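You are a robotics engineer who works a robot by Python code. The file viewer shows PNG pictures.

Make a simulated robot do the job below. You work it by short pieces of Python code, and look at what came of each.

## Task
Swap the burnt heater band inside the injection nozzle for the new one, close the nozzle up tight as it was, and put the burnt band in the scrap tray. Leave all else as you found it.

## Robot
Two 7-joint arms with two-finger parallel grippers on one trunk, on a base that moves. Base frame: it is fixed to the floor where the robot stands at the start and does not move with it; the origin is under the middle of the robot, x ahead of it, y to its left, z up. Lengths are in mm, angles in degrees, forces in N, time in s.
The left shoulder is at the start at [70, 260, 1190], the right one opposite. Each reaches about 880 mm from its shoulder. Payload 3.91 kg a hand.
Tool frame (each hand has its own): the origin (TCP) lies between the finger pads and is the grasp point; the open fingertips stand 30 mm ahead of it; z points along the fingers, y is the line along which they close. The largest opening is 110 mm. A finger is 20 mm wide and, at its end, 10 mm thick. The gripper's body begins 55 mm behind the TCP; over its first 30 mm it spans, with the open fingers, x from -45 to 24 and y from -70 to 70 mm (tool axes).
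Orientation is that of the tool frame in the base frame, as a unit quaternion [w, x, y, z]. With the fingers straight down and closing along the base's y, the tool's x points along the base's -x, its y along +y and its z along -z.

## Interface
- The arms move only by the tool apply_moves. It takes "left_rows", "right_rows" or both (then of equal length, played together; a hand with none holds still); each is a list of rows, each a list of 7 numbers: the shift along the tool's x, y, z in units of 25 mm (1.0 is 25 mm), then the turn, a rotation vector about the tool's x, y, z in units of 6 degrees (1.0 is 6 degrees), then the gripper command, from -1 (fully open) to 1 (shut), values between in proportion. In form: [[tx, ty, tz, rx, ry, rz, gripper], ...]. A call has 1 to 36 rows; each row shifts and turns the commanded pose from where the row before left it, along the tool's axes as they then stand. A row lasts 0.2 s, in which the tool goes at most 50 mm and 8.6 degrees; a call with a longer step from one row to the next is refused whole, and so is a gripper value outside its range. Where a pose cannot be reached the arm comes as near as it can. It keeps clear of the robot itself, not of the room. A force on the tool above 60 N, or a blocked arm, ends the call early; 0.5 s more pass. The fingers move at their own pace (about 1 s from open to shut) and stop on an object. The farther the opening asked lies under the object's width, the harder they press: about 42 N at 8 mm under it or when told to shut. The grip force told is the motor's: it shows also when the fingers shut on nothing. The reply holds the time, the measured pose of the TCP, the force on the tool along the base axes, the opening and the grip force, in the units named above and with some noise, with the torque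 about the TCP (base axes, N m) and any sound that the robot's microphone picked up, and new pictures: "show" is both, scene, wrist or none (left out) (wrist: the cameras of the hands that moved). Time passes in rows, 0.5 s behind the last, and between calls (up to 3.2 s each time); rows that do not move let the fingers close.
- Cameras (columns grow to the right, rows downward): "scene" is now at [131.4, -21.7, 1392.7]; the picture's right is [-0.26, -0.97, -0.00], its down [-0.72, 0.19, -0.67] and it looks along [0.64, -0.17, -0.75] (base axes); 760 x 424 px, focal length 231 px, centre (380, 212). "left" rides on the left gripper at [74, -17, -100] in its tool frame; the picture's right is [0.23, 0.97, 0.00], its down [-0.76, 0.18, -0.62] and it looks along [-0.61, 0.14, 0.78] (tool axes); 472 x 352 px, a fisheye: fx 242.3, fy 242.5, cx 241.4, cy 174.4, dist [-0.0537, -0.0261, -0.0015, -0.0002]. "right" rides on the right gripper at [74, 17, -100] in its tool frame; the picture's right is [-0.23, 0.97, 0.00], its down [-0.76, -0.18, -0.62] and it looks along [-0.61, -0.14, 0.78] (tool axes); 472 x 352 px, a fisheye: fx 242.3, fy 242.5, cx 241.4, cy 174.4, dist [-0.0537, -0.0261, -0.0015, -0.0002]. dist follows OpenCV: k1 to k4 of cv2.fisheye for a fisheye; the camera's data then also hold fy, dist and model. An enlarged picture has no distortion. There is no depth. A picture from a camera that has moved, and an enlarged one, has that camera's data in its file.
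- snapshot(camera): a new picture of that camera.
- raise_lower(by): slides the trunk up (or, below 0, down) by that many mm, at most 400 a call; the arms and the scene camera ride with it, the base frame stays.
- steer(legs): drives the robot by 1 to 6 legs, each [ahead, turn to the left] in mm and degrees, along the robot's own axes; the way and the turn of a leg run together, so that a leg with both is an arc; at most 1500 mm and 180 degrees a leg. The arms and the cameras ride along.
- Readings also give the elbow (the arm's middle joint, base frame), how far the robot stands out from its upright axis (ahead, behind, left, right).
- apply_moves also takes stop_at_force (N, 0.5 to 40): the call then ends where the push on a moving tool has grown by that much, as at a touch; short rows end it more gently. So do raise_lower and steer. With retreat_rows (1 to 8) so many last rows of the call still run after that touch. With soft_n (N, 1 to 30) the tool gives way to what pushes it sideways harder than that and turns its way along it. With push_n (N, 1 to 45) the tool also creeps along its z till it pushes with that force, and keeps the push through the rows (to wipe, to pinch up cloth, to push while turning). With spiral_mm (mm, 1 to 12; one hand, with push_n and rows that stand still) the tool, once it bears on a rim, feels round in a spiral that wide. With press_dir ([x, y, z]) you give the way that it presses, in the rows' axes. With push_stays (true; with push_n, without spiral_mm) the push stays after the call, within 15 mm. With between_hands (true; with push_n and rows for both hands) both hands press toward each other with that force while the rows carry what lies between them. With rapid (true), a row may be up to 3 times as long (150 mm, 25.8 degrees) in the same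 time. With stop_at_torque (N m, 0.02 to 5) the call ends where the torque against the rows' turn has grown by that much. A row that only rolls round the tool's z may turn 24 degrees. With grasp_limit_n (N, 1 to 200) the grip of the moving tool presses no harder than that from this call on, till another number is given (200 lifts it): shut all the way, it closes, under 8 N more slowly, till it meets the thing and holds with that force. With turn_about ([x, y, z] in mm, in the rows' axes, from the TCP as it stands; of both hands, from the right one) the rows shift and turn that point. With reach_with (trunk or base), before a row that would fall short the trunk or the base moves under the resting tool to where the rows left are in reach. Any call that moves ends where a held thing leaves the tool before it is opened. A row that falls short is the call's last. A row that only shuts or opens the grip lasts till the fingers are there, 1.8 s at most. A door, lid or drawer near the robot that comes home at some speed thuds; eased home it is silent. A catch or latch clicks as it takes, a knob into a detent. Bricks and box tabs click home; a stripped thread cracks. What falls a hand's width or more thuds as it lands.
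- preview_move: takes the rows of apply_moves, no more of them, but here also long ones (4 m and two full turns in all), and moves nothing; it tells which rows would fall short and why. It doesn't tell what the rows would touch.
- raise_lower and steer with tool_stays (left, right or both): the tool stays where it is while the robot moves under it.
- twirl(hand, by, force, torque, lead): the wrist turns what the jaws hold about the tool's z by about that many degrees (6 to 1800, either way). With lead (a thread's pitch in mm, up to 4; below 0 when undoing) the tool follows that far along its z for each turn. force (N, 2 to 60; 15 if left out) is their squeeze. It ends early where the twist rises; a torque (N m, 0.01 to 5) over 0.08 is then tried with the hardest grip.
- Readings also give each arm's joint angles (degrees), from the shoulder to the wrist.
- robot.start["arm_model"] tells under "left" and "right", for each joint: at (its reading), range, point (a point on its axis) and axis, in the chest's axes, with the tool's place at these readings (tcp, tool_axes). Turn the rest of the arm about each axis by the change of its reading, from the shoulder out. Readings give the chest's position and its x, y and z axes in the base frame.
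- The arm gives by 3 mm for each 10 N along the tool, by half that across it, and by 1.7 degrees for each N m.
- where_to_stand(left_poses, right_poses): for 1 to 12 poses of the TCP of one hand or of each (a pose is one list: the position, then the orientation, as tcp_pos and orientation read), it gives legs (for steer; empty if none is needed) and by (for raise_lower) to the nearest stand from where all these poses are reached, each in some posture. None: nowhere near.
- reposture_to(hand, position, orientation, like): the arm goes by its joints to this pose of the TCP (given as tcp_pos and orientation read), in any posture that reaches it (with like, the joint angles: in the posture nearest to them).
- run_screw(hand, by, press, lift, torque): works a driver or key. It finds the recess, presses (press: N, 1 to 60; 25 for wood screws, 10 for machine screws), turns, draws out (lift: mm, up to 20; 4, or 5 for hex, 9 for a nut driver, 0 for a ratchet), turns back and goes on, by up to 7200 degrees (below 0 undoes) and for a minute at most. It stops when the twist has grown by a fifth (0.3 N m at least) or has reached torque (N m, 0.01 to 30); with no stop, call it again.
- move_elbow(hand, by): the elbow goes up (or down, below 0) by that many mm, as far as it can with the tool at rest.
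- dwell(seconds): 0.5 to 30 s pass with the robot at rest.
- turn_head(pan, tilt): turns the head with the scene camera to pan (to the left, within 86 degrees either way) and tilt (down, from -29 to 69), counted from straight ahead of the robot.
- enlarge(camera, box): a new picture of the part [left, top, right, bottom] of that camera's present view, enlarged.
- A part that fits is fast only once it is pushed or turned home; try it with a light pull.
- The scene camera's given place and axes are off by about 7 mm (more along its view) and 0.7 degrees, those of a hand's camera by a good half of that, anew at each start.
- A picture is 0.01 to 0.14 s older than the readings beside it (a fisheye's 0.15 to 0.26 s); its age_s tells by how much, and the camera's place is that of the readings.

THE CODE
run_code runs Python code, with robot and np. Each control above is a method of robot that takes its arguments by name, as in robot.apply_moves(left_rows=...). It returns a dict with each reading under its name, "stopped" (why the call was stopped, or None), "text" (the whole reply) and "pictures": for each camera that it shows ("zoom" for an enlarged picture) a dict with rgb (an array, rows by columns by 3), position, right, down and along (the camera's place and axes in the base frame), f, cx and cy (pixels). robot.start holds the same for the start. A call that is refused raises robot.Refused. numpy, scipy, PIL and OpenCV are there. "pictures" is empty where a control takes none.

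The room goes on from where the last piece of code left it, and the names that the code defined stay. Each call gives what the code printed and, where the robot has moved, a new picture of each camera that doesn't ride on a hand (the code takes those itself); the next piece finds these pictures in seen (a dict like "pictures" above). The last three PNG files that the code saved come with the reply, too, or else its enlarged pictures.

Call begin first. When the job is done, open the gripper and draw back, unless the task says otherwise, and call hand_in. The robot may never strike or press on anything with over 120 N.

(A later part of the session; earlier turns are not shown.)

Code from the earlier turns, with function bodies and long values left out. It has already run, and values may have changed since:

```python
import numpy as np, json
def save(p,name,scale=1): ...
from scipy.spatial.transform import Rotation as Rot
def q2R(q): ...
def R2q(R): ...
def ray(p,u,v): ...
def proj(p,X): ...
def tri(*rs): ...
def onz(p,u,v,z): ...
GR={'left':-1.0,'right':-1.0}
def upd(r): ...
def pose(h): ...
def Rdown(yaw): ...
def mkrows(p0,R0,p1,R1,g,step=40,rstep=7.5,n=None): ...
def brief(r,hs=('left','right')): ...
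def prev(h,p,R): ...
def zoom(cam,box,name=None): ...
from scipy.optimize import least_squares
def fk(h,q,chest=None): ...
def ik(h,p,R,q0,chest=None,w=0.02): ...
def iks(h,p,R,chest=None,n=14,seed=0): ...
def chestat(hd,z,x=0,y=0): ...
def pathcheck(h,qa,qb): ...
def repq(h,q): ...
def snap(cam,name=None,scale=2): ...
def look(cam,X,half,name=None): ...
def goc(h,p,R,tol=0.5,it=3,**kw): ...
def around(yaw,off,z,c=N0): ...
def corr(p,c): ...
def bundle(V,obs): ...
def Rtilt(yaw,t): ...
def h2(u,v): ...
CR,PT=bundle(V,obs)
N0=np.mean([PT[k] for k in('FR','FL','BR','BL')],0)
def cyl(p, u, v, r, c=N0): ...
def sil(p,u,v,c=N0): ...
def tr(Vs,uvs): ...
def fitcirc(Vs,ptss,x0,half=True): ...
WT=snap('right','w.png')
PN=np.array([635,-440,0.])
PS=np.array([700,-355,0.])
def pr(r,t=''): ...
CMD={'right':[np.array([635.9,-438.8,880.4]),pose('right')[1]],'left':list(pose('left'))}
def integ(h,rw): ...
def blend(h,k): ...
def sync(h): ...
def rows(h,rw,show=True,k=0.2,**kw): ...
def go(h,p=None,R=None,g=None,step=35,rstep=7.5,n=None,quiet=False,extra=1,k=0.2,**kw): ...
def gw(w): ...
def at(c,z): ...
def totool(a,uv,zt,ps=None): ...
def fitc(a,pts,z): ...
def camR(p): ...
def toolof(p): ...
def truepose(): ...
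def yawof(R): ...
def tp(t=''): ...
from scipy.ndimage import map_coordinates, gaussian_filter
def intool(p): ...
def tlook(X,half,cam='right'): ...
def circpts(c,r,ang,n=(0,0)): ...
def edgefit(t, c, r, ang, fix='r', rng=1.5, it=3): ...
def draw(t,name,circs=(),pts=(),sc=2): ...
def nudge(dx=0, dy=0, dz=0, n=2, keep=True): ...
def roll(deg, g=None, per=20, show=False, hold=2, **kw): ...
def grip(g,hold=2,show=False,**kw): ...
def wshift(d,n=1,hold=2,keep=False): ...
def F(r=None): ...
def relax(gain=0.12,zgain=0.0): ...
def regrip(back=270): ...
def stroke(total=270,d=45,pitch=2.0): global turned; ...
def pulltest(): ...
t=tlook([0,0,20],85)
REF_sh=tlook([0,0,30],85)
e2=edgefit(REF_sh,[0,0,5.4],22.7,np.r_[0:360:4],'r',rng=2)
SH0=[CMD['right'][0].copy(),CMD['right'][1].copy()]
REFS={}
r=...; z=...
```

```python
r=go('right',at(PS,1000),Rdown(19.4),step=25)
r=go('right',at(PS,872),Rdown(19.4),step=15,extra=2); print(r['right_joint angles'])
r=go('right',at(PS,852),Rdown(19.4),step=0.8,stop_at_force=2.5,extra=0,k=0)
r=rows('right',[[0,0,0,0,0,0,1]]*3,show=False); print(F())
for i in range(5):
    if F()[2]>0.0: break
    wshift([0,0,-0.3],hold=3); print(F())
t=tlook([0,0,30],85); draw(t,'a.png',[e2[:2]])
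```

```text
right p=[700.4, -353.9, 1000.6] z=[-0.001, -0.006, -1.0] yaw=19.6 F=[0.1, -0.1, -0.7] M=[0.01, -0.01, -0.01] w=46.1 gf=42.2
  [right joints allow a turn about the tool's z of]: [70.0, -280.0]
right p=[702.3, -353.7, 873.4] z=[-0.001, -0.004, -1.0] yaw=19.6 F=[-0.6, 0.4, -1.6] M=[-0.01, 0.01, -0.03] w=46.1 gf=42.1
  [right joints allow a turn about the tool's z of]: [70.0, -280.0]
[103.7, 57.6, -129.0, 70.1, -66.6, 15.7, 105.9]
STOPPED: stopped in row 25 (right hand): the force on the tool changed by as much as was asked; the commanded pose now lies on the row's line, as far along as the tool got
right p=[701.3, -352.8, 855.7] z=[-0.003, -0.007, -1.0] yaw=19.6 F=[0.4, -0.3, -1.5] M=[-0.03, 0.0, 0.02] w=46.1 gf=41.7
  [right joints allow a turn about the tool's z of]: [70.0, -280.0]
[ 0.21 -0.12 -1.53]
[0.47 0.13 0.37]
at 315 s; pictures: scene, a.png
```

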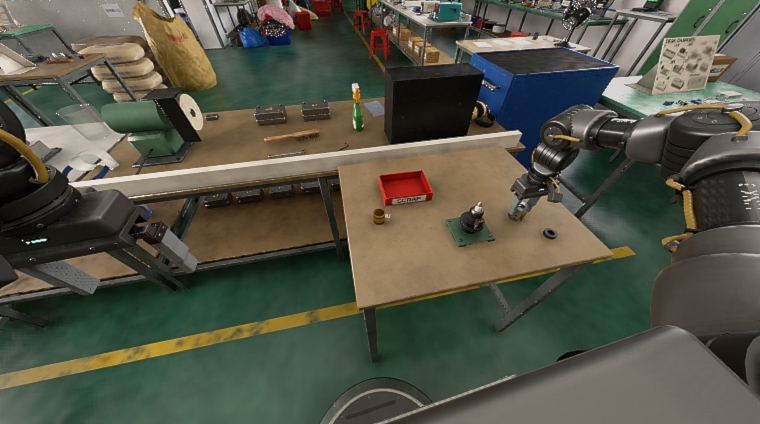

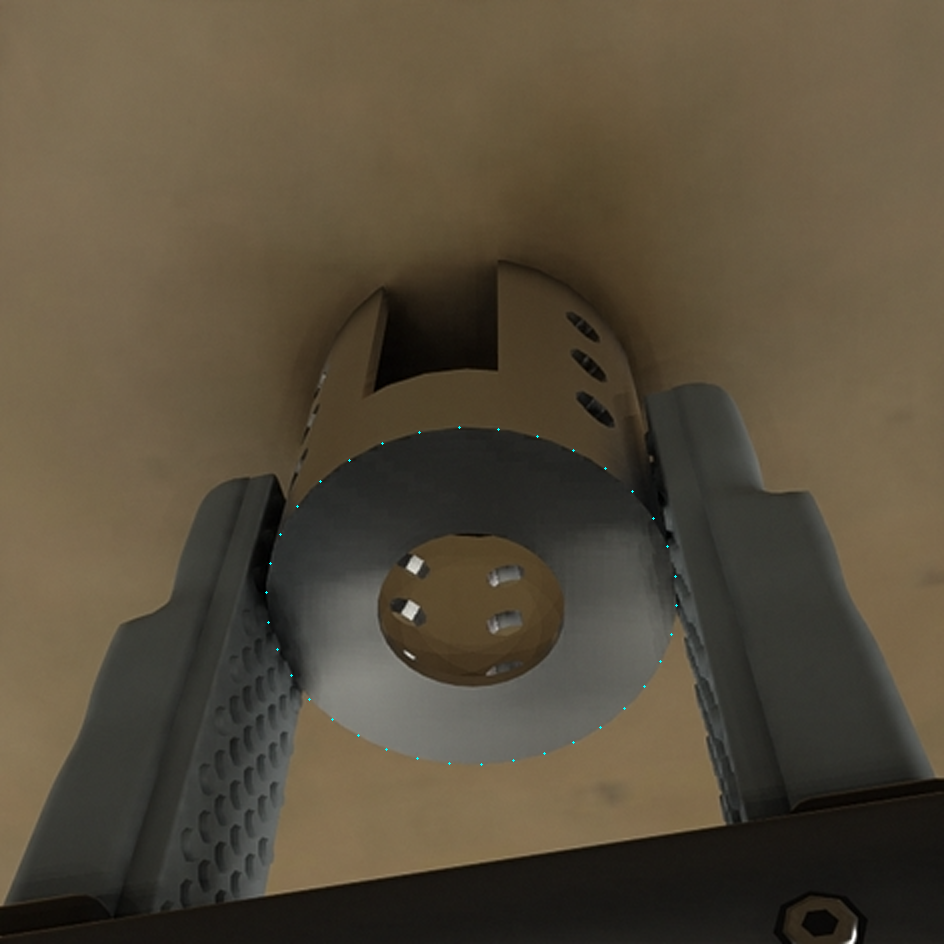

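```python
grip(gw(64),hold=2); SHP=[CMD['right'][0].copy(),CMD['right'][1].copy()]
go('right',CMD['right'][0]+[0,0,40],step=8,quiet=True,k=0)
t=tlook([0,0,60],70); print(edgefit(t,[-0.7,0,46],22.7,np.r_[0:360:4],'r',rng=2.5)[:3])
go('right',at(PS,985),Rdown(50),quiet=True,g=gw(110))
go('right',around(110,115,985,N0),Rtilt(110,10),quiet=True)
r=go('right',around(110,115,935,N0),Rtilt(110,32),extra=3,step=20)
V6=look('right',[620,-191.5,880],70); save(V6,'a.png',2)
go('right',around(110,90,985,N0),Rtilt(110,0),quiet=True,step=25)
go('right',at(N0,990),Rdown(60),quiet=True,g=gw(58))
go('right',at(N0,975),Rdown(19.4),quiet=True,k=0.3)
r=go('right',at(N0,960),Rdown(19.4),k=0.3,step=10,extra=2)
t=tlook([0,0,65],65); draw(t,'b.png',[([0,0,70],19.4)],[[0,0,33]]); T_b=t
v6=corr(V6,CR)
```

```text
(array([-1.11, -0.86, 42.71]), 22.7, 0.04207258655361201)
right p=[659.6, -301.0, 934.6] z=[-0.178, 0.5, -0.847] yaw=109.9 F=[-0.1, 1.1, 0.3] M=[0.02, 0.0, 0.02] w=110.0 gf=0.1
  [right joints allow a turn about the tool's z of]: [170.0, -190.0]
right p=[619.4, -193.7, 961.1] z=[-0.002, -0.0, -1.0] yaw=19.3 F=[-0.3, 0.5, 0.1] M=[-0.02, -0.01, -0.03] w=58.2 gf=0.0
  [right joints allow a turn about the tool's z of]: [30.0, -310.0]
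at 329 s; pictures: scene, a.png, b.png
```

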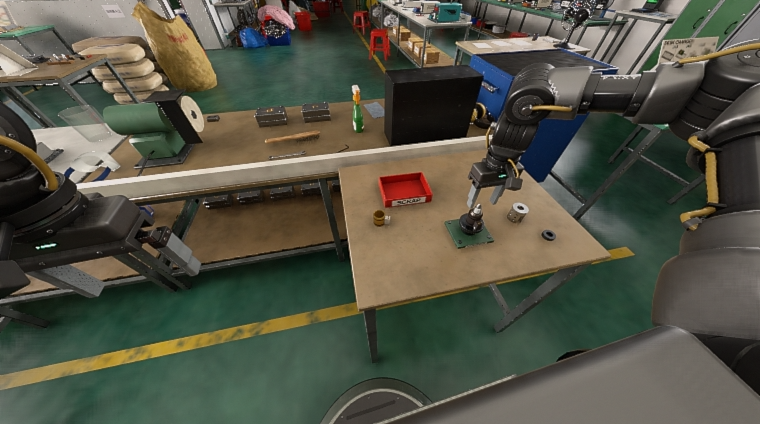

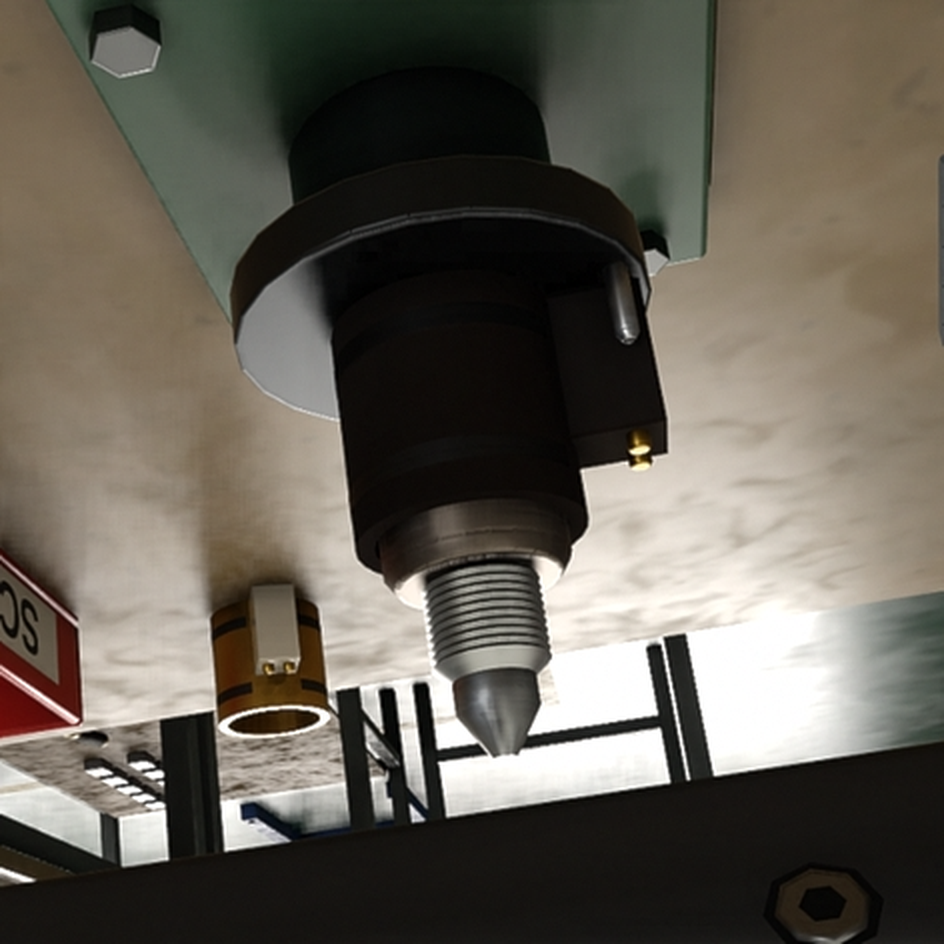

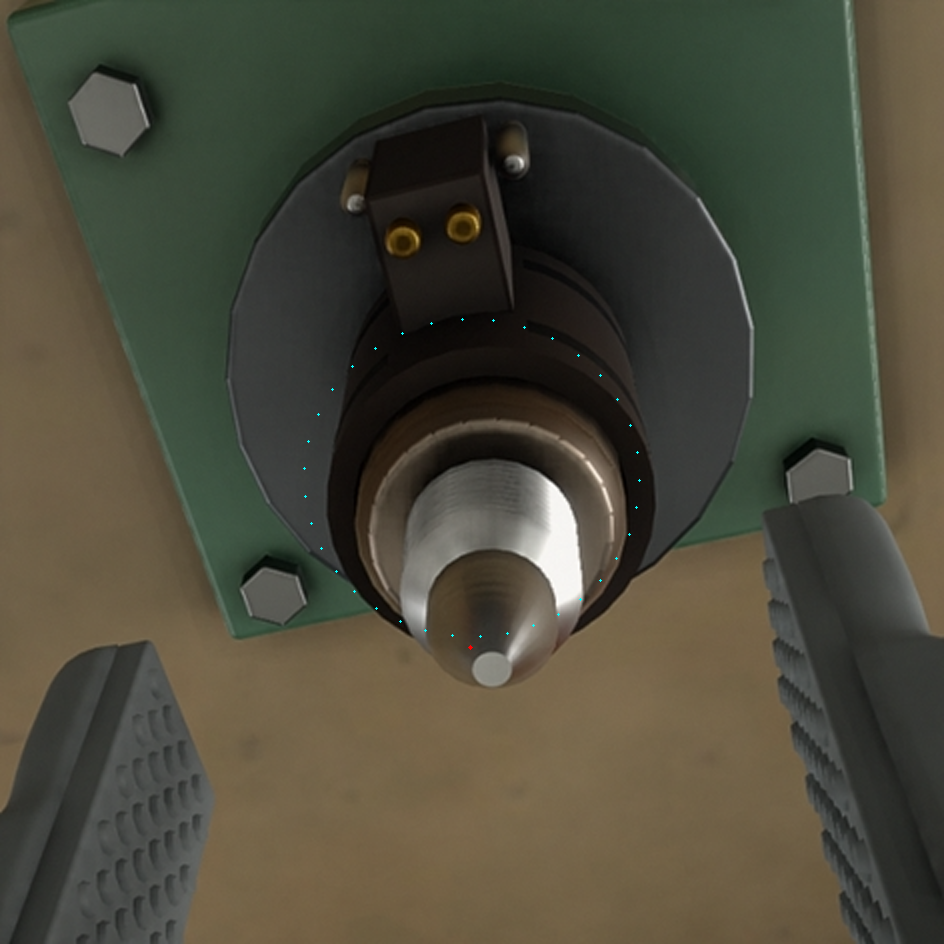

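```python
from scipy import ndimage as ndi
RN=Rot.from_euler('z',19.4,degrees=True).as_matrix()
MOD={k:RN.T@(v-N0) for k,v in PT.items()}
print({k:v.round(2).tolist() for k,v in MOD.items()})
for n,uv in dict(bandL=(350,500),bandR=(585,500),bandTopL=(358,562),bandTopR=(589,528),coreL=(381,560),coreR=(571,545),coreTopL=(386,582),coreTopR=(569,560),thrL=(430,640),thrR=(549,630),thrTopL=(436,672),thrTopR=(551,657),tip=(507,753)).items(): print(n,sil(v6,*h2(*uv)))
MOD.update(FR=np.array([-39,-47,817.7]),FL=np.array([-39,47,817.7]),BR=np.array([39,-47,817.7]),BL=np.array([39,47,817.7]),tip=np.array([0,0,927.]))
def n2t(x,X):
    # nozzle model point -> tool frame; x: tool's place (3) and small turns (3, deg) in the nozzle frame
    R=Rot.from_euler('z',x[5],degrees=True).as_matrix()@Rot.from_rotvec(np.radians([x[3],x[4],0])).as_matrix()@Rdown(0)
    return (np.atleast_2d(X)-x[:3])@R
def guess():
    p,R=pose('right'); return np.r_[RN.T@(p-N0),0,0,yawof(R)-19.4]
def findbolt(t,X):
    u,v=proj(t,X)[0]; rad=t['f']*5.2/np.linalg.norm(X[0]-t['position']); w=int(rad*2.2)
    if u<rad or v<rad or u>471-rad or v>471-rad: return None
    u0,v0=max(0,int(u)-w),max(0,int(v)-w); im=t['rgb'][v0:int(v)+w,u0:int(u)+w].astype(float)
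    im=gaussian_filter(im,(0.6,0.6,0)); L=im.mean(2); grey=(im[...,1]-im[...,0])<0.12*L+3
    yy,xx=np.mgrid[:L.shape[0],:L.shape[1]]; near=np.hypot(xx+u0-u,yy+v0-v)<rad*0.6
    if (grey&near).sum()<10: return None
    ref=np.median(L[grey&near]); m=grey&(L>0.78*ref)&(np.abs(im[...,0]-im[...,2])<0.17*L+4)
    m=ndi.binary_fill_holes(ndi.binary_opening(m,iterations=2)); lab,n=ndi.label(m)
    if n==0: return None
    k=np.bincount(lab[near&m],minlength=2)[1:].argmax()+1; ys,xs=np.nonzero(lab==k)
    return np.array([xs.mean()+u0,ys.mean()+v0]),len(xs)/(rad*rad)
def locate(t,names=('FR','FL','BR','BL'),manual={},name=None,x0=None,tilt=0.25):
    x=guess() if x0 is None else x0; x0=x.copy()
    for it in range(2):
        ob={}
        for n in names:
            b=findbolt(t,n2t(x,MOD[n]))
            if b is not None: ob[n]=b
        pts={n:b[0] for n,b in ob.items()}; pts.update({n:np.array(h2(*uv)) for n,uv in manual.items()})
        f=lambda x:np.r_[np.concatenate([proj(t,n2t(x,MOD[n]))[0]-uv for n,uv in pts.items()])/0.5,x[3:5]/tilt,(x[:3]-x0[:3])/[3,3,1.5]]
        s=least_squares(f,x); x=s.x
    print('tool in nozzle frame',x,'res',{n:(proj(t,n2t(x,MOD[n]))[0]-uv).round(1).tolist() for n,uv in pts.items()},'area',{n:round(b[1],2) for n,b in ob.items()})
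    if name: draw(t,name,[],[n2t(x,MOD[n]) for n in('FR','FL','BR','BL','pL','pR','tip')])
    return x
x=locate(T_b,manual=dict(tip=(492,670),pL=(514,163),pR=(356,203)),name='a.png'); print(n2t(x,[[0,0,927],[0,0,890],[0,0,850]]))
x=locate(T_b,names=('FR','BR')); print(n2t(x,[[0,0,927],[0,0,890],[0,0,850]]))
for z in (936,956,976,1000):
    x=locate(REFS[z],names=('FR','FL'),x0=np.array([0,0,z,0,0,0.])); print(n2t(x,[[0,0,z-6],[0,0,z-56]]))
```

```text
{'BL': [39.15, 46.97, 817.41], 'BR': [38.99, -47.11, 817.74], 'FL': [-38.92, 47.0, 817.81], 'FR': [-39.22, -46.86, 817.94], 'pL': [-30.21, 10.06, 863.98], 'pR': [-30.38, -9.61, 864.14], 'tL': [-29.32, 3.9, 880.6], 'tR': [-29.39, -3.35, 880.62], 'tip': [-0.01, 0.0, 926.96]}
bandL (19.25, 881.04)
bandR (19.31, 887.25)
bandTopL (19.12, 892.24)
bandTopR (19.17, 892.22)
coreL (15.32, 892.26)
coreR (15.84, 894.51)
coreTopL (14.94, 896.2)
coreTopR (15.12, 897.0)
thrL (9.03, 906.96)
thrR (10.14, 908.15)
thrTopL (8.74, 912.43)
thrTopR (9.77, 912.65)
tip (0.63, 927.07)
tool in nozzle frame [ -3.45  -1.45 960.86   0.02   0.02  -0.22] res {'FR': [-0.4, 0.4], 'BR': [0.4, -0.6], 'BL': [-0.1, 0.3], 'tip': [-0.0, -0.0], 'pL': [0.9, 0.1], 'pR': [-0.7, -0.3]} area {'FR': np.float64(4.34), 'BR': np.float64(3.01), 'BL': np.float64(2.9)}
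[[ -3.46   1.45  33.86]
 [ -3.47   1.44  70.86]
 [ -3.49   1.43 110.86]]
tool in nozzle frame [ -3.4   -1.62 960.25   0.02   0.06   0.04] res {'FR': [0.0, 0.1], 'BR': [-0.0, -0.1]} area {'FR': np.float64(4.32), 'BR': np.float64(3.0)}
[[ -3.43   1.6   33.25]
 [ -3.47   1.59  70.25]
 [ -3.52   1.57 110.25]]
tool in nozzle frame [ -1.34  -0.66 935.91  -0.01   0.02   0.23] res {'FR': [-0.0, -0.0], 'FL': [-0.0, -0.0]} area {'FR': np.float64(4.24), 'FL': np.float64(5.01)}
[[-1.34  0.66  5.91]
 [-1.36  0.67 55.91]]
tool in nozzle frame [ -1.24  -0.16 956.28  -0.01   0.03   0.23] res {'FR': [-0.0, 0.0], 'FL': [0.0, -0.0]} area {'FR': np.float64(4.38), 'FL': np.float64(5.05)}
[[-1.24  0.16  6.28]
 [-1.26  0.16 56.28]]
tool in nozzle frame [ -0.78  -1.14 975.03  -0.01  -0.     0.2 ] res {'FR': [0.1, -0.0], 'FL': [-0.1, 0.0]} area {'FR': np.float64(4.48), 'FL': np.float64(5.12)}
[[-0.78  1.14  5.03]
 [-0.78  1.15 55.03]]
tool in nozzle frame [ -0.6    0.41 998.85   0.02  -0.01   0.25] res {'FR': [0.2, -0.1], 'FL': [-0.2, 0.0]} area {'FR': np.float64(4.6), 'FL': np.float64(5.27)}
[[-0.59 -0.42  4.85]
 [-0.59 -0.43 54.85]]
at 329 s; pictures: a.png
```

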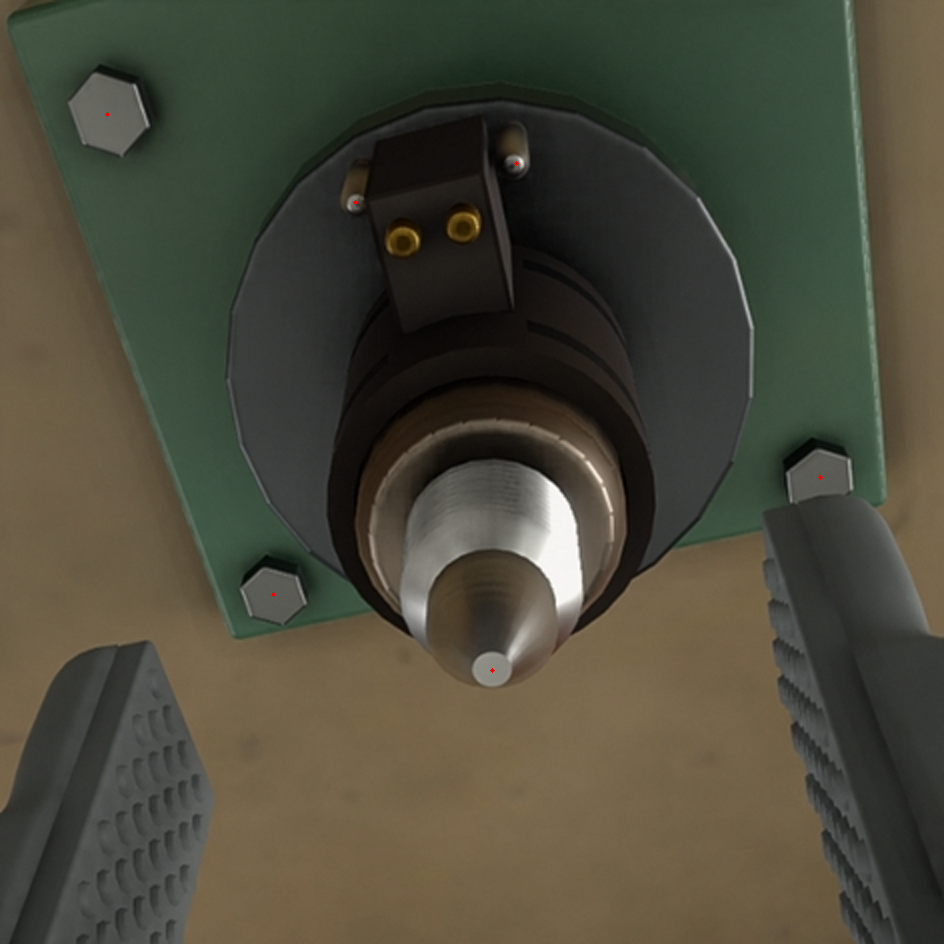

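```python
def align(ztarget,off=(0,0),yaw=0,names=('FR','FL','BR'),Xc=(0,0,60),half=85,zt=30,tol=0.35,it=3,name=None):
    # bring the tool point (off, zt) on to the nozzle's axis, at TCP height ztarget
    for i in range(it+1):
        t=tlook(Xc,half); x=locate(t,names=names,name=name)
        ax=n2t(x,[0,0,x[2]-zt])[0]; d=np.array([ax[0]-off[0],ax[1]-off[1],x[2]-ztarget]); dy=yaw-x[5]
        if (np.hypot(d[0],d[1])<tol and abs(d[2])<1.2 and abs(dy)<0.35) or i==it: break
        if np.abs(d).max()>8 or abs(dy)>4: print('too far off',d,dy); break
        rows('right',[[*(d/50),0,0,-dy/12,GR['right']]]*2+[[0,0,0,0,0,0,GR['right']]]*2,show=False,k=0)
    print('  left over',d,round(dy,2))
    CMD['right']=[N0+RN@x[:3],CMD['right'][1]]
    return x,t
x,t=align(960,names=('FR','FL','BR'))
p=CMD['right'][0].copy()
r=go('right',at(N0,900),CMD['right'][1],step=4,k=0,stop_at_force=4,extra=2)
x,t=align(900,names=('FR','FL'),Xc=(0,0,55),name='a.png')
r=grip(1,hold=5,show=True,grasp_limit_n=25); print(F())
REF_b=tlook([0,0,45],85); x=locate(REF_b,names=('FR','FL'),name='b.png')
```

```text
tool in nozzle frame [ -3.22  -1.68 960.22   0.04   0.08  -0.04] res {'FR': [-0.1, 0.0], 'FL': [0.0, 0.1], 'BR': [0.1, -0.2]} area {'FR': np.float64(4.32), 'FL': np.float64(5.03), 'BR': np.float64(3.02)}
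tool in nozzle frame [  0.81   1.26 959.5    0.02   0.07  -0.02] res {'FR': [-0.2, 0.0], 'FL': [0.1, 0.0], 'BR': [0.1, -0.1]} area {'FR': np.float64(4.42), 'FL': np.float64(5.14), 'BR': np.float64(3.03)}
tool in nozzle frame [  0.19   0.1  959.37   0.01   0.08  -0.03] res {'FR': [-0.2, -0.0], 'FL': [0.1, 0.0], 'BR': [0.1, -0.0]} area {'FR': np.float64(4.4), 'FL': np.float64(5.16), 'BR': np.float64(3.02)}
  left over [ 0.15 -0.11 -0.63] 0.03
right p=[621.2, -190.4, 898.9] z=[-0.002, -0.0, -1.0] yaw=19.3 F=[0.5, 0.4, 0.5] M=[0.0, 0.02, -0.01] w=58.2 gf=0.1
  [right joints allow a turn about the tool's z of]: [30.0, -310.0]
tool in nozzle frame [  0.39   0.44 900.73  -0.02   0.04  -0.04] res {'FR': [-0.1, 0.0], 'FL': [0.1, -0.0]} area {'FR': np.float64(4.13), 'FL': np.float64(4.77)}
tool in nozzle frame [  0.19  -0.51 900.7    0.     0.05  -0.06] res {'FR': [-0.1, 0.1], 'FL': [0.1, -0.0]} area {'FR': np.float64(4.13), 'FL': np.float64(4.84)}
tool in nozzle frame [  0.37   0.43 899.51  -0.01   0.05  -0.06] res {'FR': [-0.1, 0.0], 'FL': [0.1, -0.0]} area {'FR': np.float64(4.1), 'FL': np.float64(4.77)}
tool in nozzle frame [ -0.19  -0.36 900.23  -0.     0.04   0.49] res {'FR': [-0.1, 0.0], 'FL': [0.1, -0.0]} area {'FR': np.float64(4.12), 'FL': np.float64(4.76)}
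  left over [-0.22  0.36  0.23] -0.49
right p=[622.2, -191.8, 899.1] z=[-0.002, -0.002, -1.0] yaw=19.8 F=[0.3, 0.0, 1.1] M=[-0.03, -0.01, -0.01] w=39.0 gf=24.0
  [right joints allow a turn about the tool's z of]: [30.0, -310.0]
[-0.09 -0.14  0.43]
tool in nozzle frame [  0.03  -0.49 900.76  -0.01   0.05   0.47] res {'FR': [-0.1, 0.0], 'FL': [0.1, -0.0]} area {'FR': np.float64(4.13), 'FL': np.float64(4.74)}
at 340 s; pictures: scene, a.png, b.png
```

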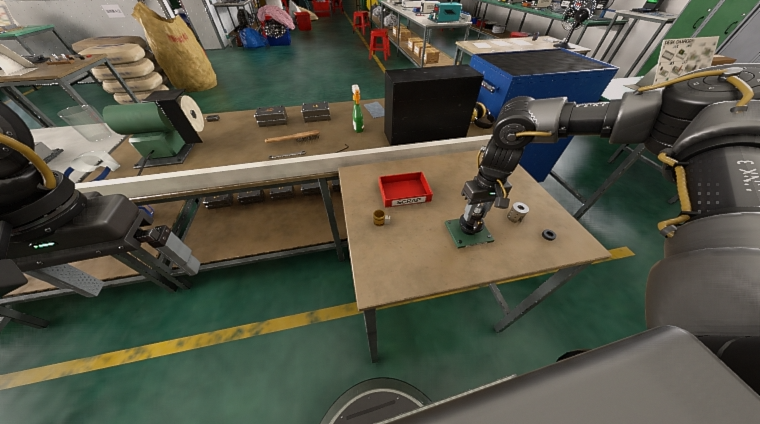

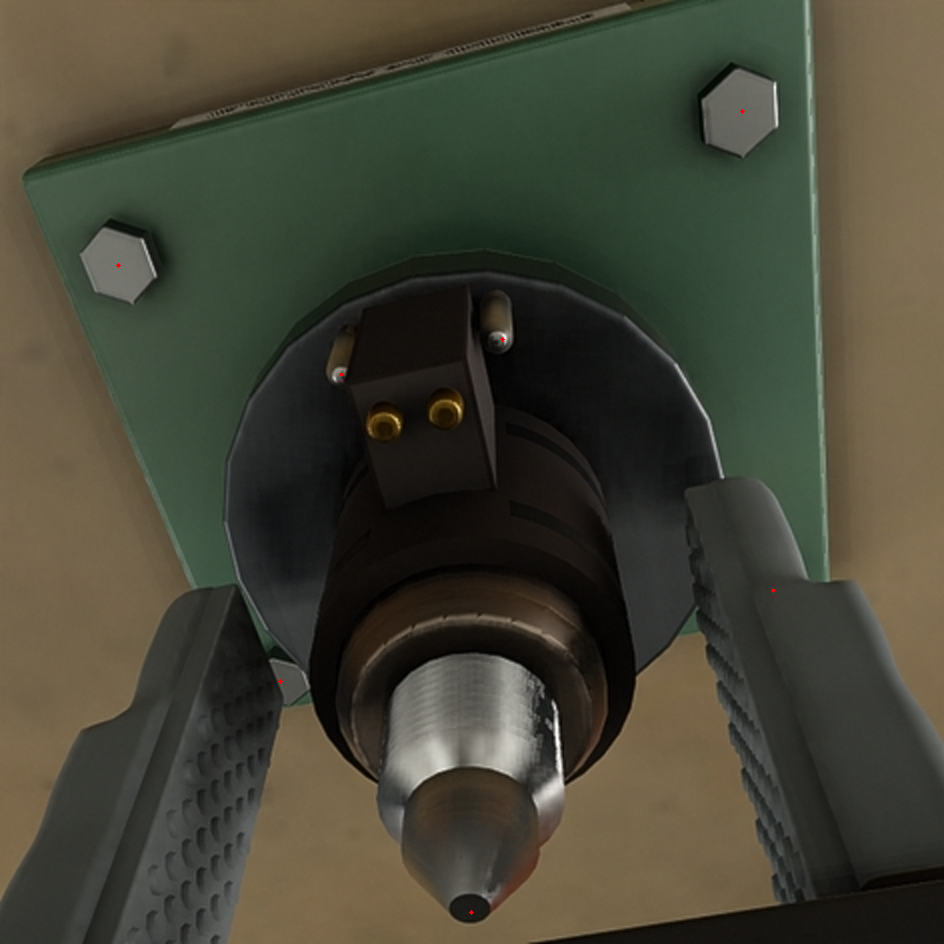

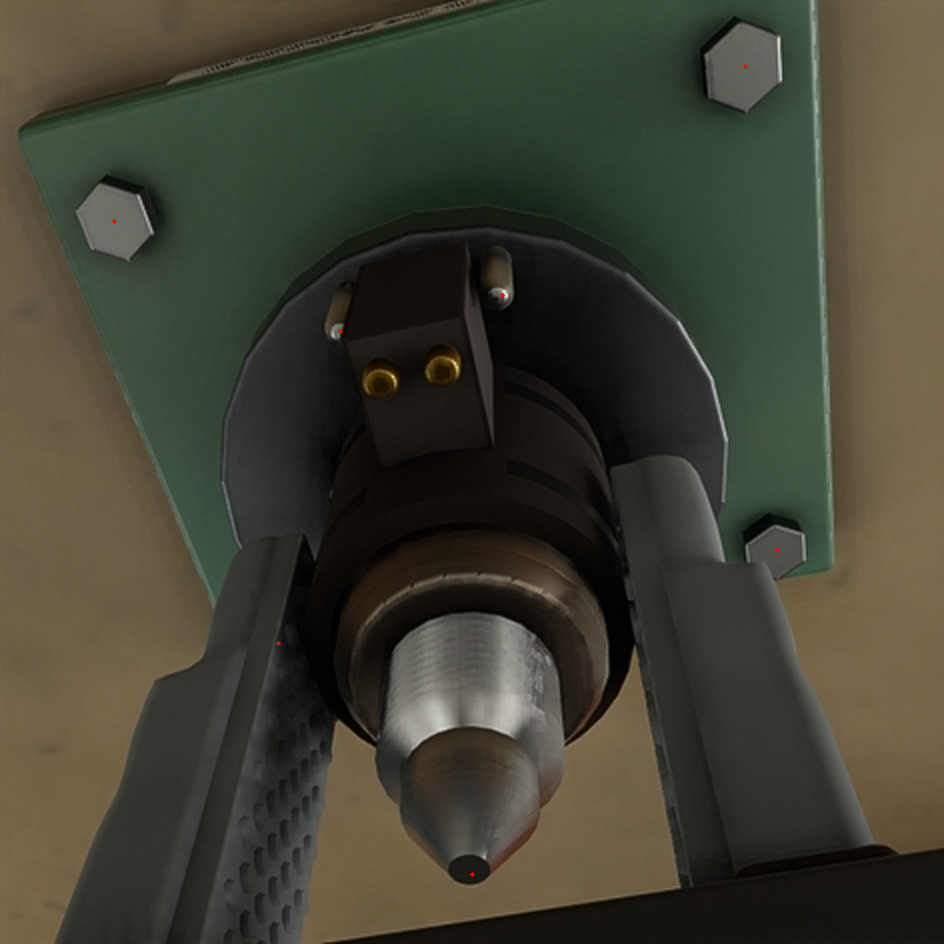

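```python
B0c=[CMD['right'][0].copy(),CMD['right'][1].copy()]
REFB={}
for z in (908,925,950,970,995):
    r=go('right',at(B0c[0],z),B0c[1],step=2.5,k=0,stop_at_force=9,extra=3,quiet=True); print(z,r['right_tcp_pos'],F(),r['right_moment'],r['right_gripper_width'])
    REFB[z]=tlook([0,0,55],85)
    if r['stopped']: break
draw(REFB[z],'b.png')
if 950 in REFB: draw(REFB[950],'a.png')
S1=zoom('scene',[435,170,525,255],'c.png')
```

```text
908 [623.0, -192.0, 906.7] [-1.29  0.26 -1.28] [0.03, 0.0, 0.0] 39.0
925 [623.4, -189.7, 922.9] [-0.01  0.05 -1.09] [-0.01, -0.01, 0.01] 39.0
950 [621.3, -191.5, 947.9] [-0.06 -0.25 -1.03] [0.0, -0.02, -0.02] 39.0
970 [621.7, -191.3, 968.9] [ 0.01 -0.1  -0.9 ] [-0.02, -0.01, 0.0] 39.0
995 [621.5, -192.3, 992.9] [-0.42  0.29 -0.82] [-0.03, 0.01, 0.02] 39.0
at 351 s; pictures: scene, b.png, a.png, c.png
```

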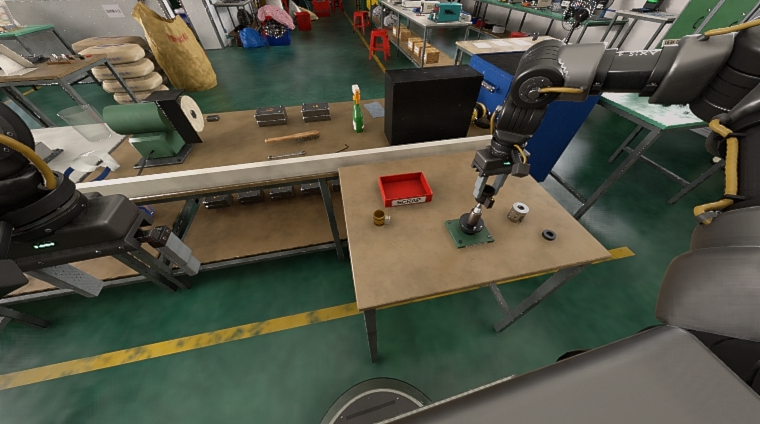

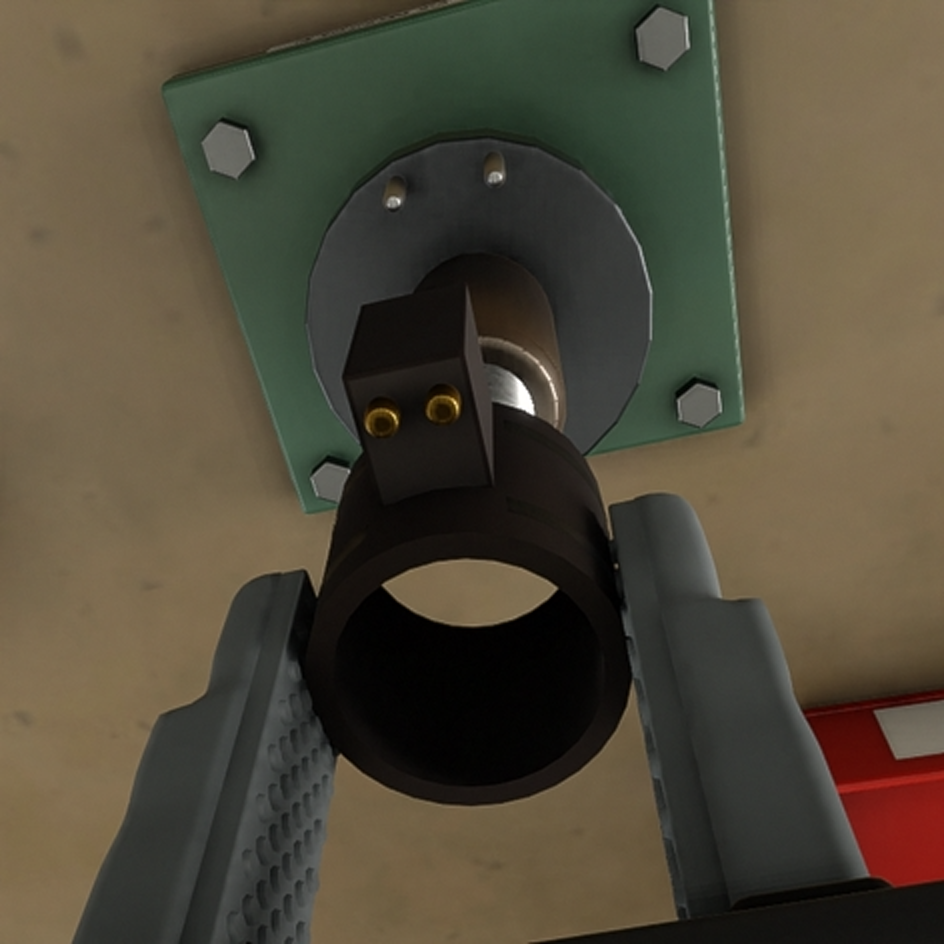

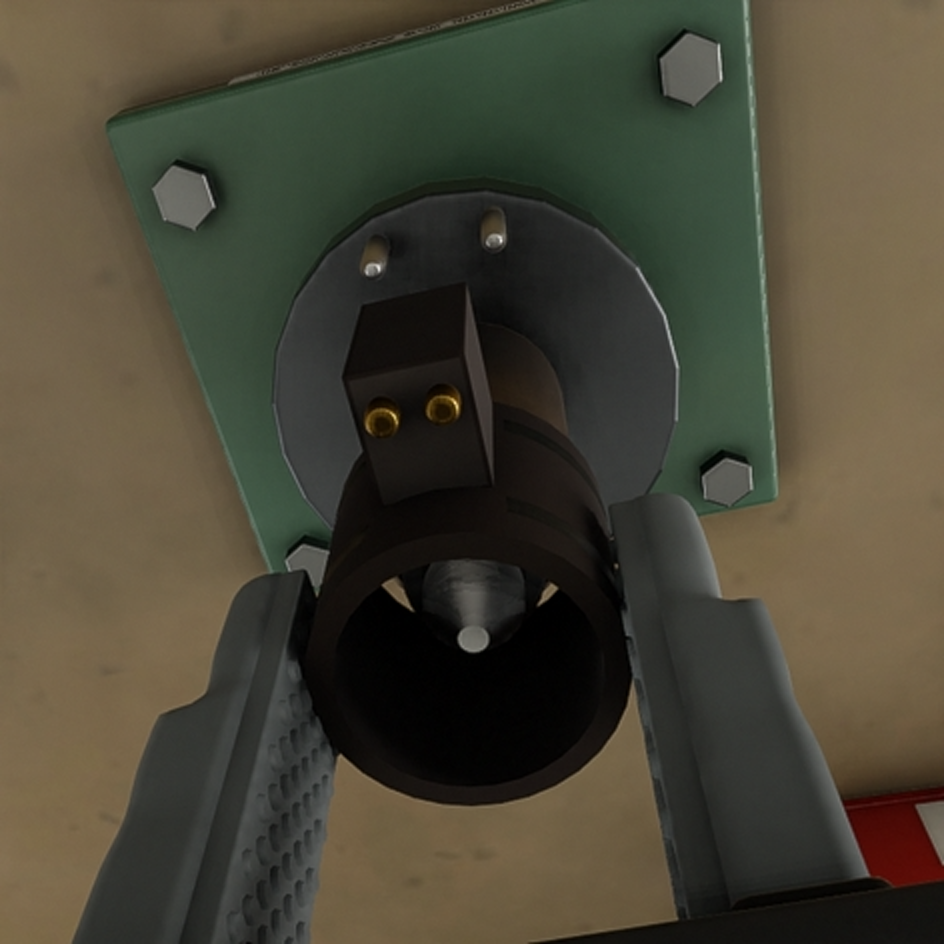

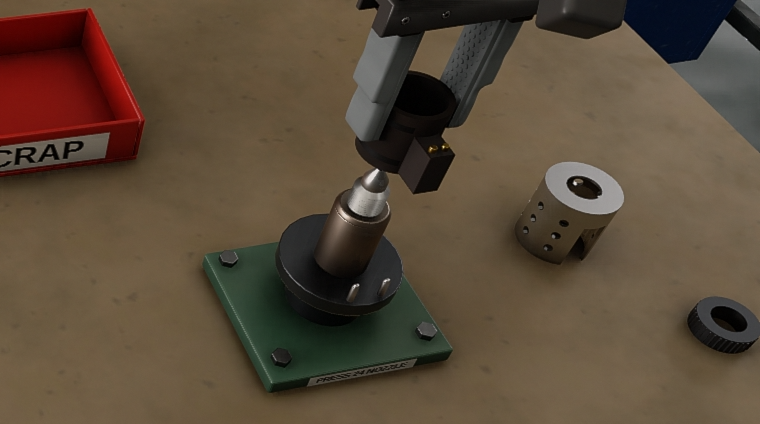

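```python
PTr=np.array([768,-5,0.])
go('right',[680,-110,995],Rdown(110),quiet=True)
sync('right') if False else None
prev('right',at(PTr,940),Rdown(197)); 
r=go('right',at(PTr,940),Rdown(197),extra=2); print(r['right_joint angles'],r['chest position'])
prev('right',at(PTr,850),Rdown(197))
W=snap('right','w.png'); S1=zoom('scene',[360,140,460,230],'c.png')
```

```text
every row is in reach
right p=[770.1, -4.3, 940.2] z=[0.0, 0.0, -1.0] yaw=-163.2 F=[0.2, -0.3, -1.1] M=[-0.01, 0.01, -0.01] w=39.0 gf=23.3
  [right joints allow a turn about the tool's z of]: [230.0, -120.0]
[98.4, 5.4, -146.5, 31.6, -61.4, 50.4, -49.1] [-0.7, 0.9, 1195.6]
every row is in reach
at 358 s; pictures: scene, w.png, c.png
```

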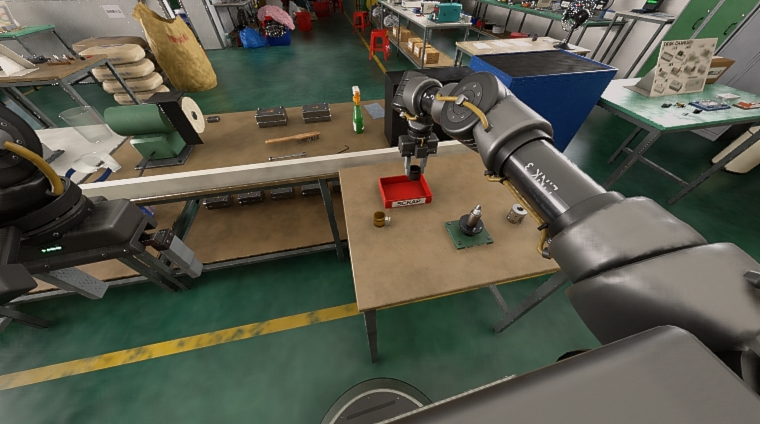

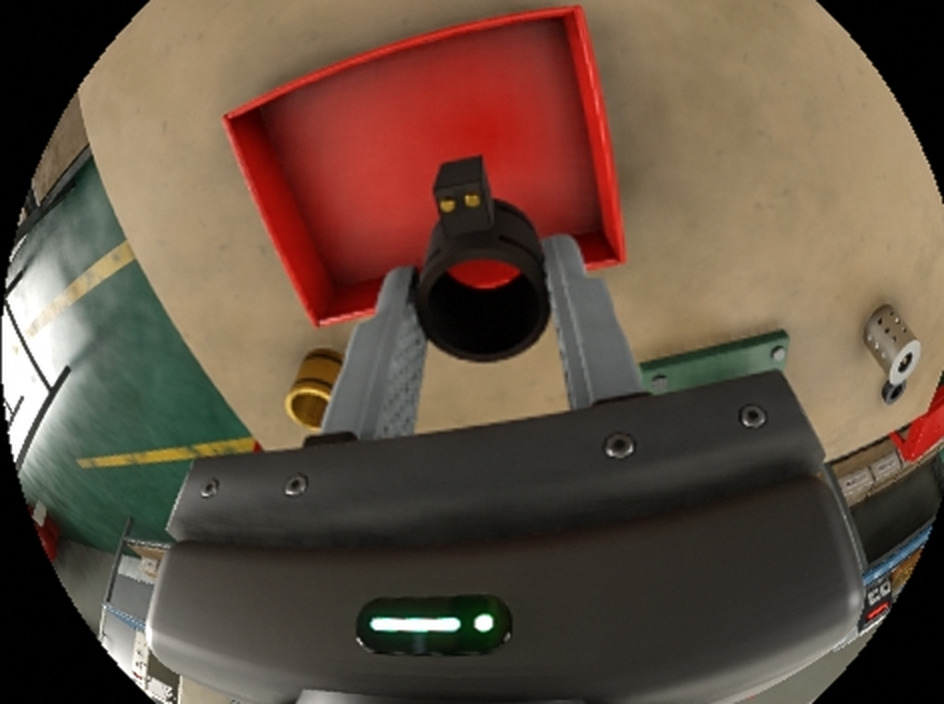

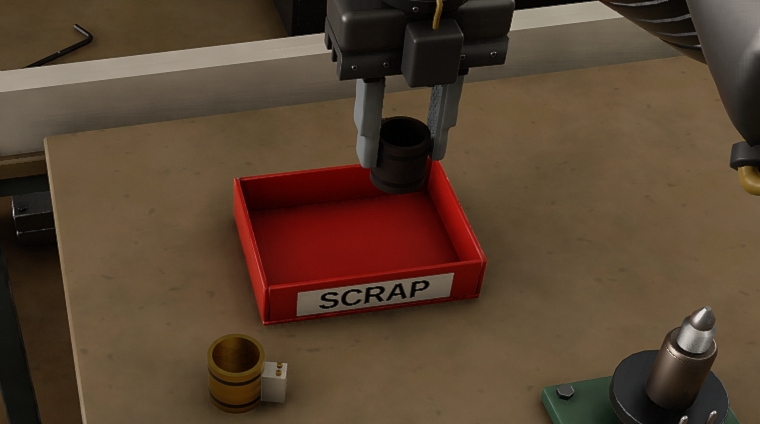

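```python
w=corr(W,CR); wt=corr(WT,CR)
C=[tri(ray(w,*h2(*a)),ray(wt,*h2(*b))) for a,b in (((625,262),(365,148)),((317,325),(604,271)),((224,117),(503,399)))]
for c in C: print(c)
zr=np.mean([c[0][2] for c in C]); K=np.array([onz(w,*h2(*a),zr) for a in ((625,262),(317,325),(224,117),(580,7))]); print(K)
for i in range(4):
    d=K[(i+1)%4]-K[i]; d/=np.linalg.norm(d); print('wall',i,abs(np.cross(d,at(PTr,zr)-K[i])[2]))
r=go('right',at(PTr,868),Rdown(197),step=10,stop_at_force=4)
if not r['stopped']:
    r=go('right',at(PTr,845),Rdown(197),step=0.8,stop_at_force=2.5,extra=0,k=0)
    r=rows('right',[[0,0,0,0,0,0,1]]*3,show=False); print(F())
W=snap('right','w.png')
```

```text
(array([741.33, -73.61, 837.77]), [0.1, 0.1])
(array([692.54,  82.48, 837.84]), [0.5, 0.5])
(array([811.69, 119.6 , 840.52]), [0.3, 0.3])
[[741.78 -73.22 838.71]
 [692.94  82.6  838.71]
 [811.32 121.01 838.71]
 [860.94 -35.36 838.71]]
wall 0 45.42319061668374
wall 1 106.4883372827363
wall 2 79.40225459856019
wall 3 57.07860501927412
right p=[768.1, -5.0, 866.7] z=[0.002, 0.0, -1.0] yaw=-163.2 F=[-0.4, -0.1, -1.2] M=[0.01, 0.01, 0.0] w=39.0 gf=24.2
  [right joints allow a turn about the tool's z of]: [220.0, -120.0]
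STOPPED: stopped in row 21 (right hand): the force on the tool changed by as much as was asked; the commanded pose now lies on the row's line, as far along as the tool got
right p=[765.7, -2.6, 852.7] z=[0.001, 0.008, -1.0] yaw=-162.8 F=[-0.4, 1.3, 0.8] M=[-0.04, 0.02, 0.0] w=39.0 gf=24.3
  [right joints allow a turn about the tool's z of]: [220.0, -120.0]
[-0.31  0.59  1.02]
at 366 s; pictures: scene, w.png
```

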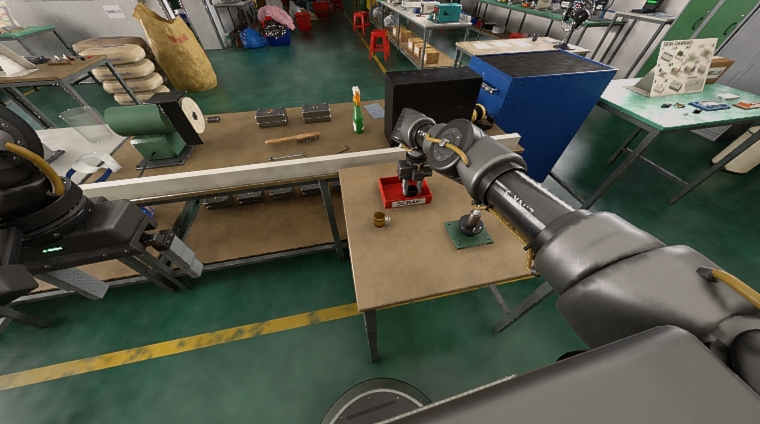

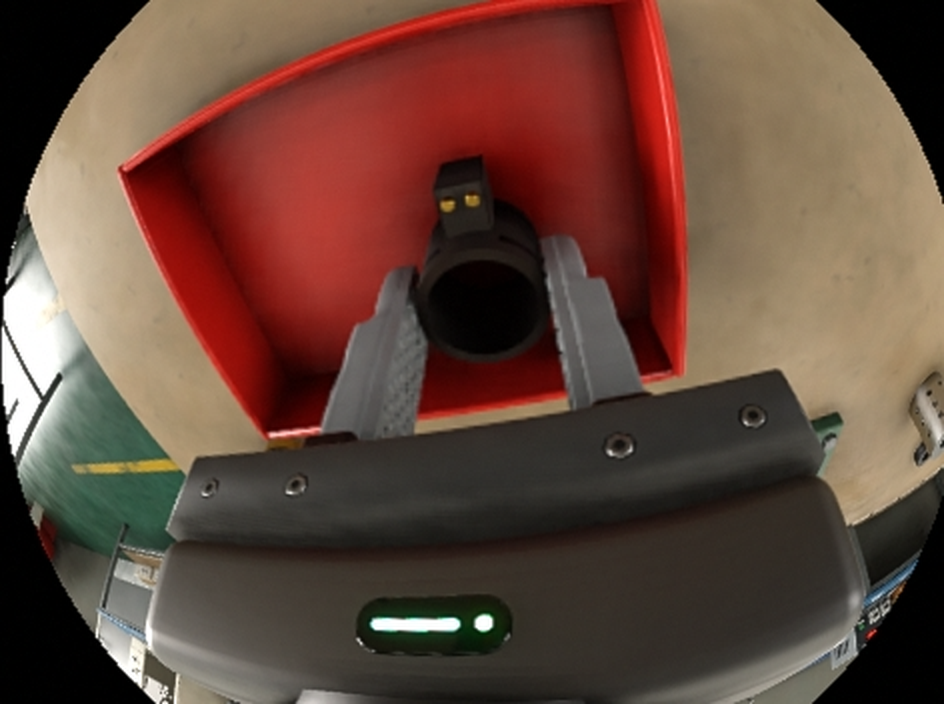

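```python
grip(gw(56),hold=2)
go('right',CMD['right'][0]+[0,0,45],step=8,quiet=True,k=0.3)
W=snap('right','w.png')
go('right',[750,0,940],Rdown(180),quiet=True,k=0.3)
BN=np.array([624.7,96.0,0])
go('right',at(BN,930),Rdown(90.5),quiet=True,k=0.3,g=gw(60))
r=go('right',at(BN,885),Rdown(90.5),step=10,k=0.3,extra=2); print(r['right_joint angles'],r['chest position'])
t=tlook([0,0,55],70)
eo=edgefit(t,[0,0,45],19.4,np.r_[0:360:4],'r',rng=2.5); ei=edgefit(t,eo[0],16.1,np.r_[0:360:4],'z',rng=1)
print(eo[:3],ei[:3]); draw(t,'a.png',[eo[:2],ei[:2]])
```

```text
right p=[625.7, 95.8, 885.0] z=[0.004, 0.004, -1.0] yaw=90.5 F=[-0.6, 0.1, -0.1] M=[-0.02, 0.02, 0.01] w=59.9 gf=0.0
  [right joints allow a turn about the tool's z of]: [90.0, -270.0]
[96.8, 10.8, -115.2, 69.9, -69.3, 14.2, 82.1] [-0.0, -0.2, 1188.4]
(array([-1.08, -1.02, 46.69]), 19.4, 0.03963551081276506) (array([-1.06, -1.02, 46.69]), np.float64(16.12020841088263), 0.029731241522018337)
at 374 s; pictures: scene, w.png, a.png
```

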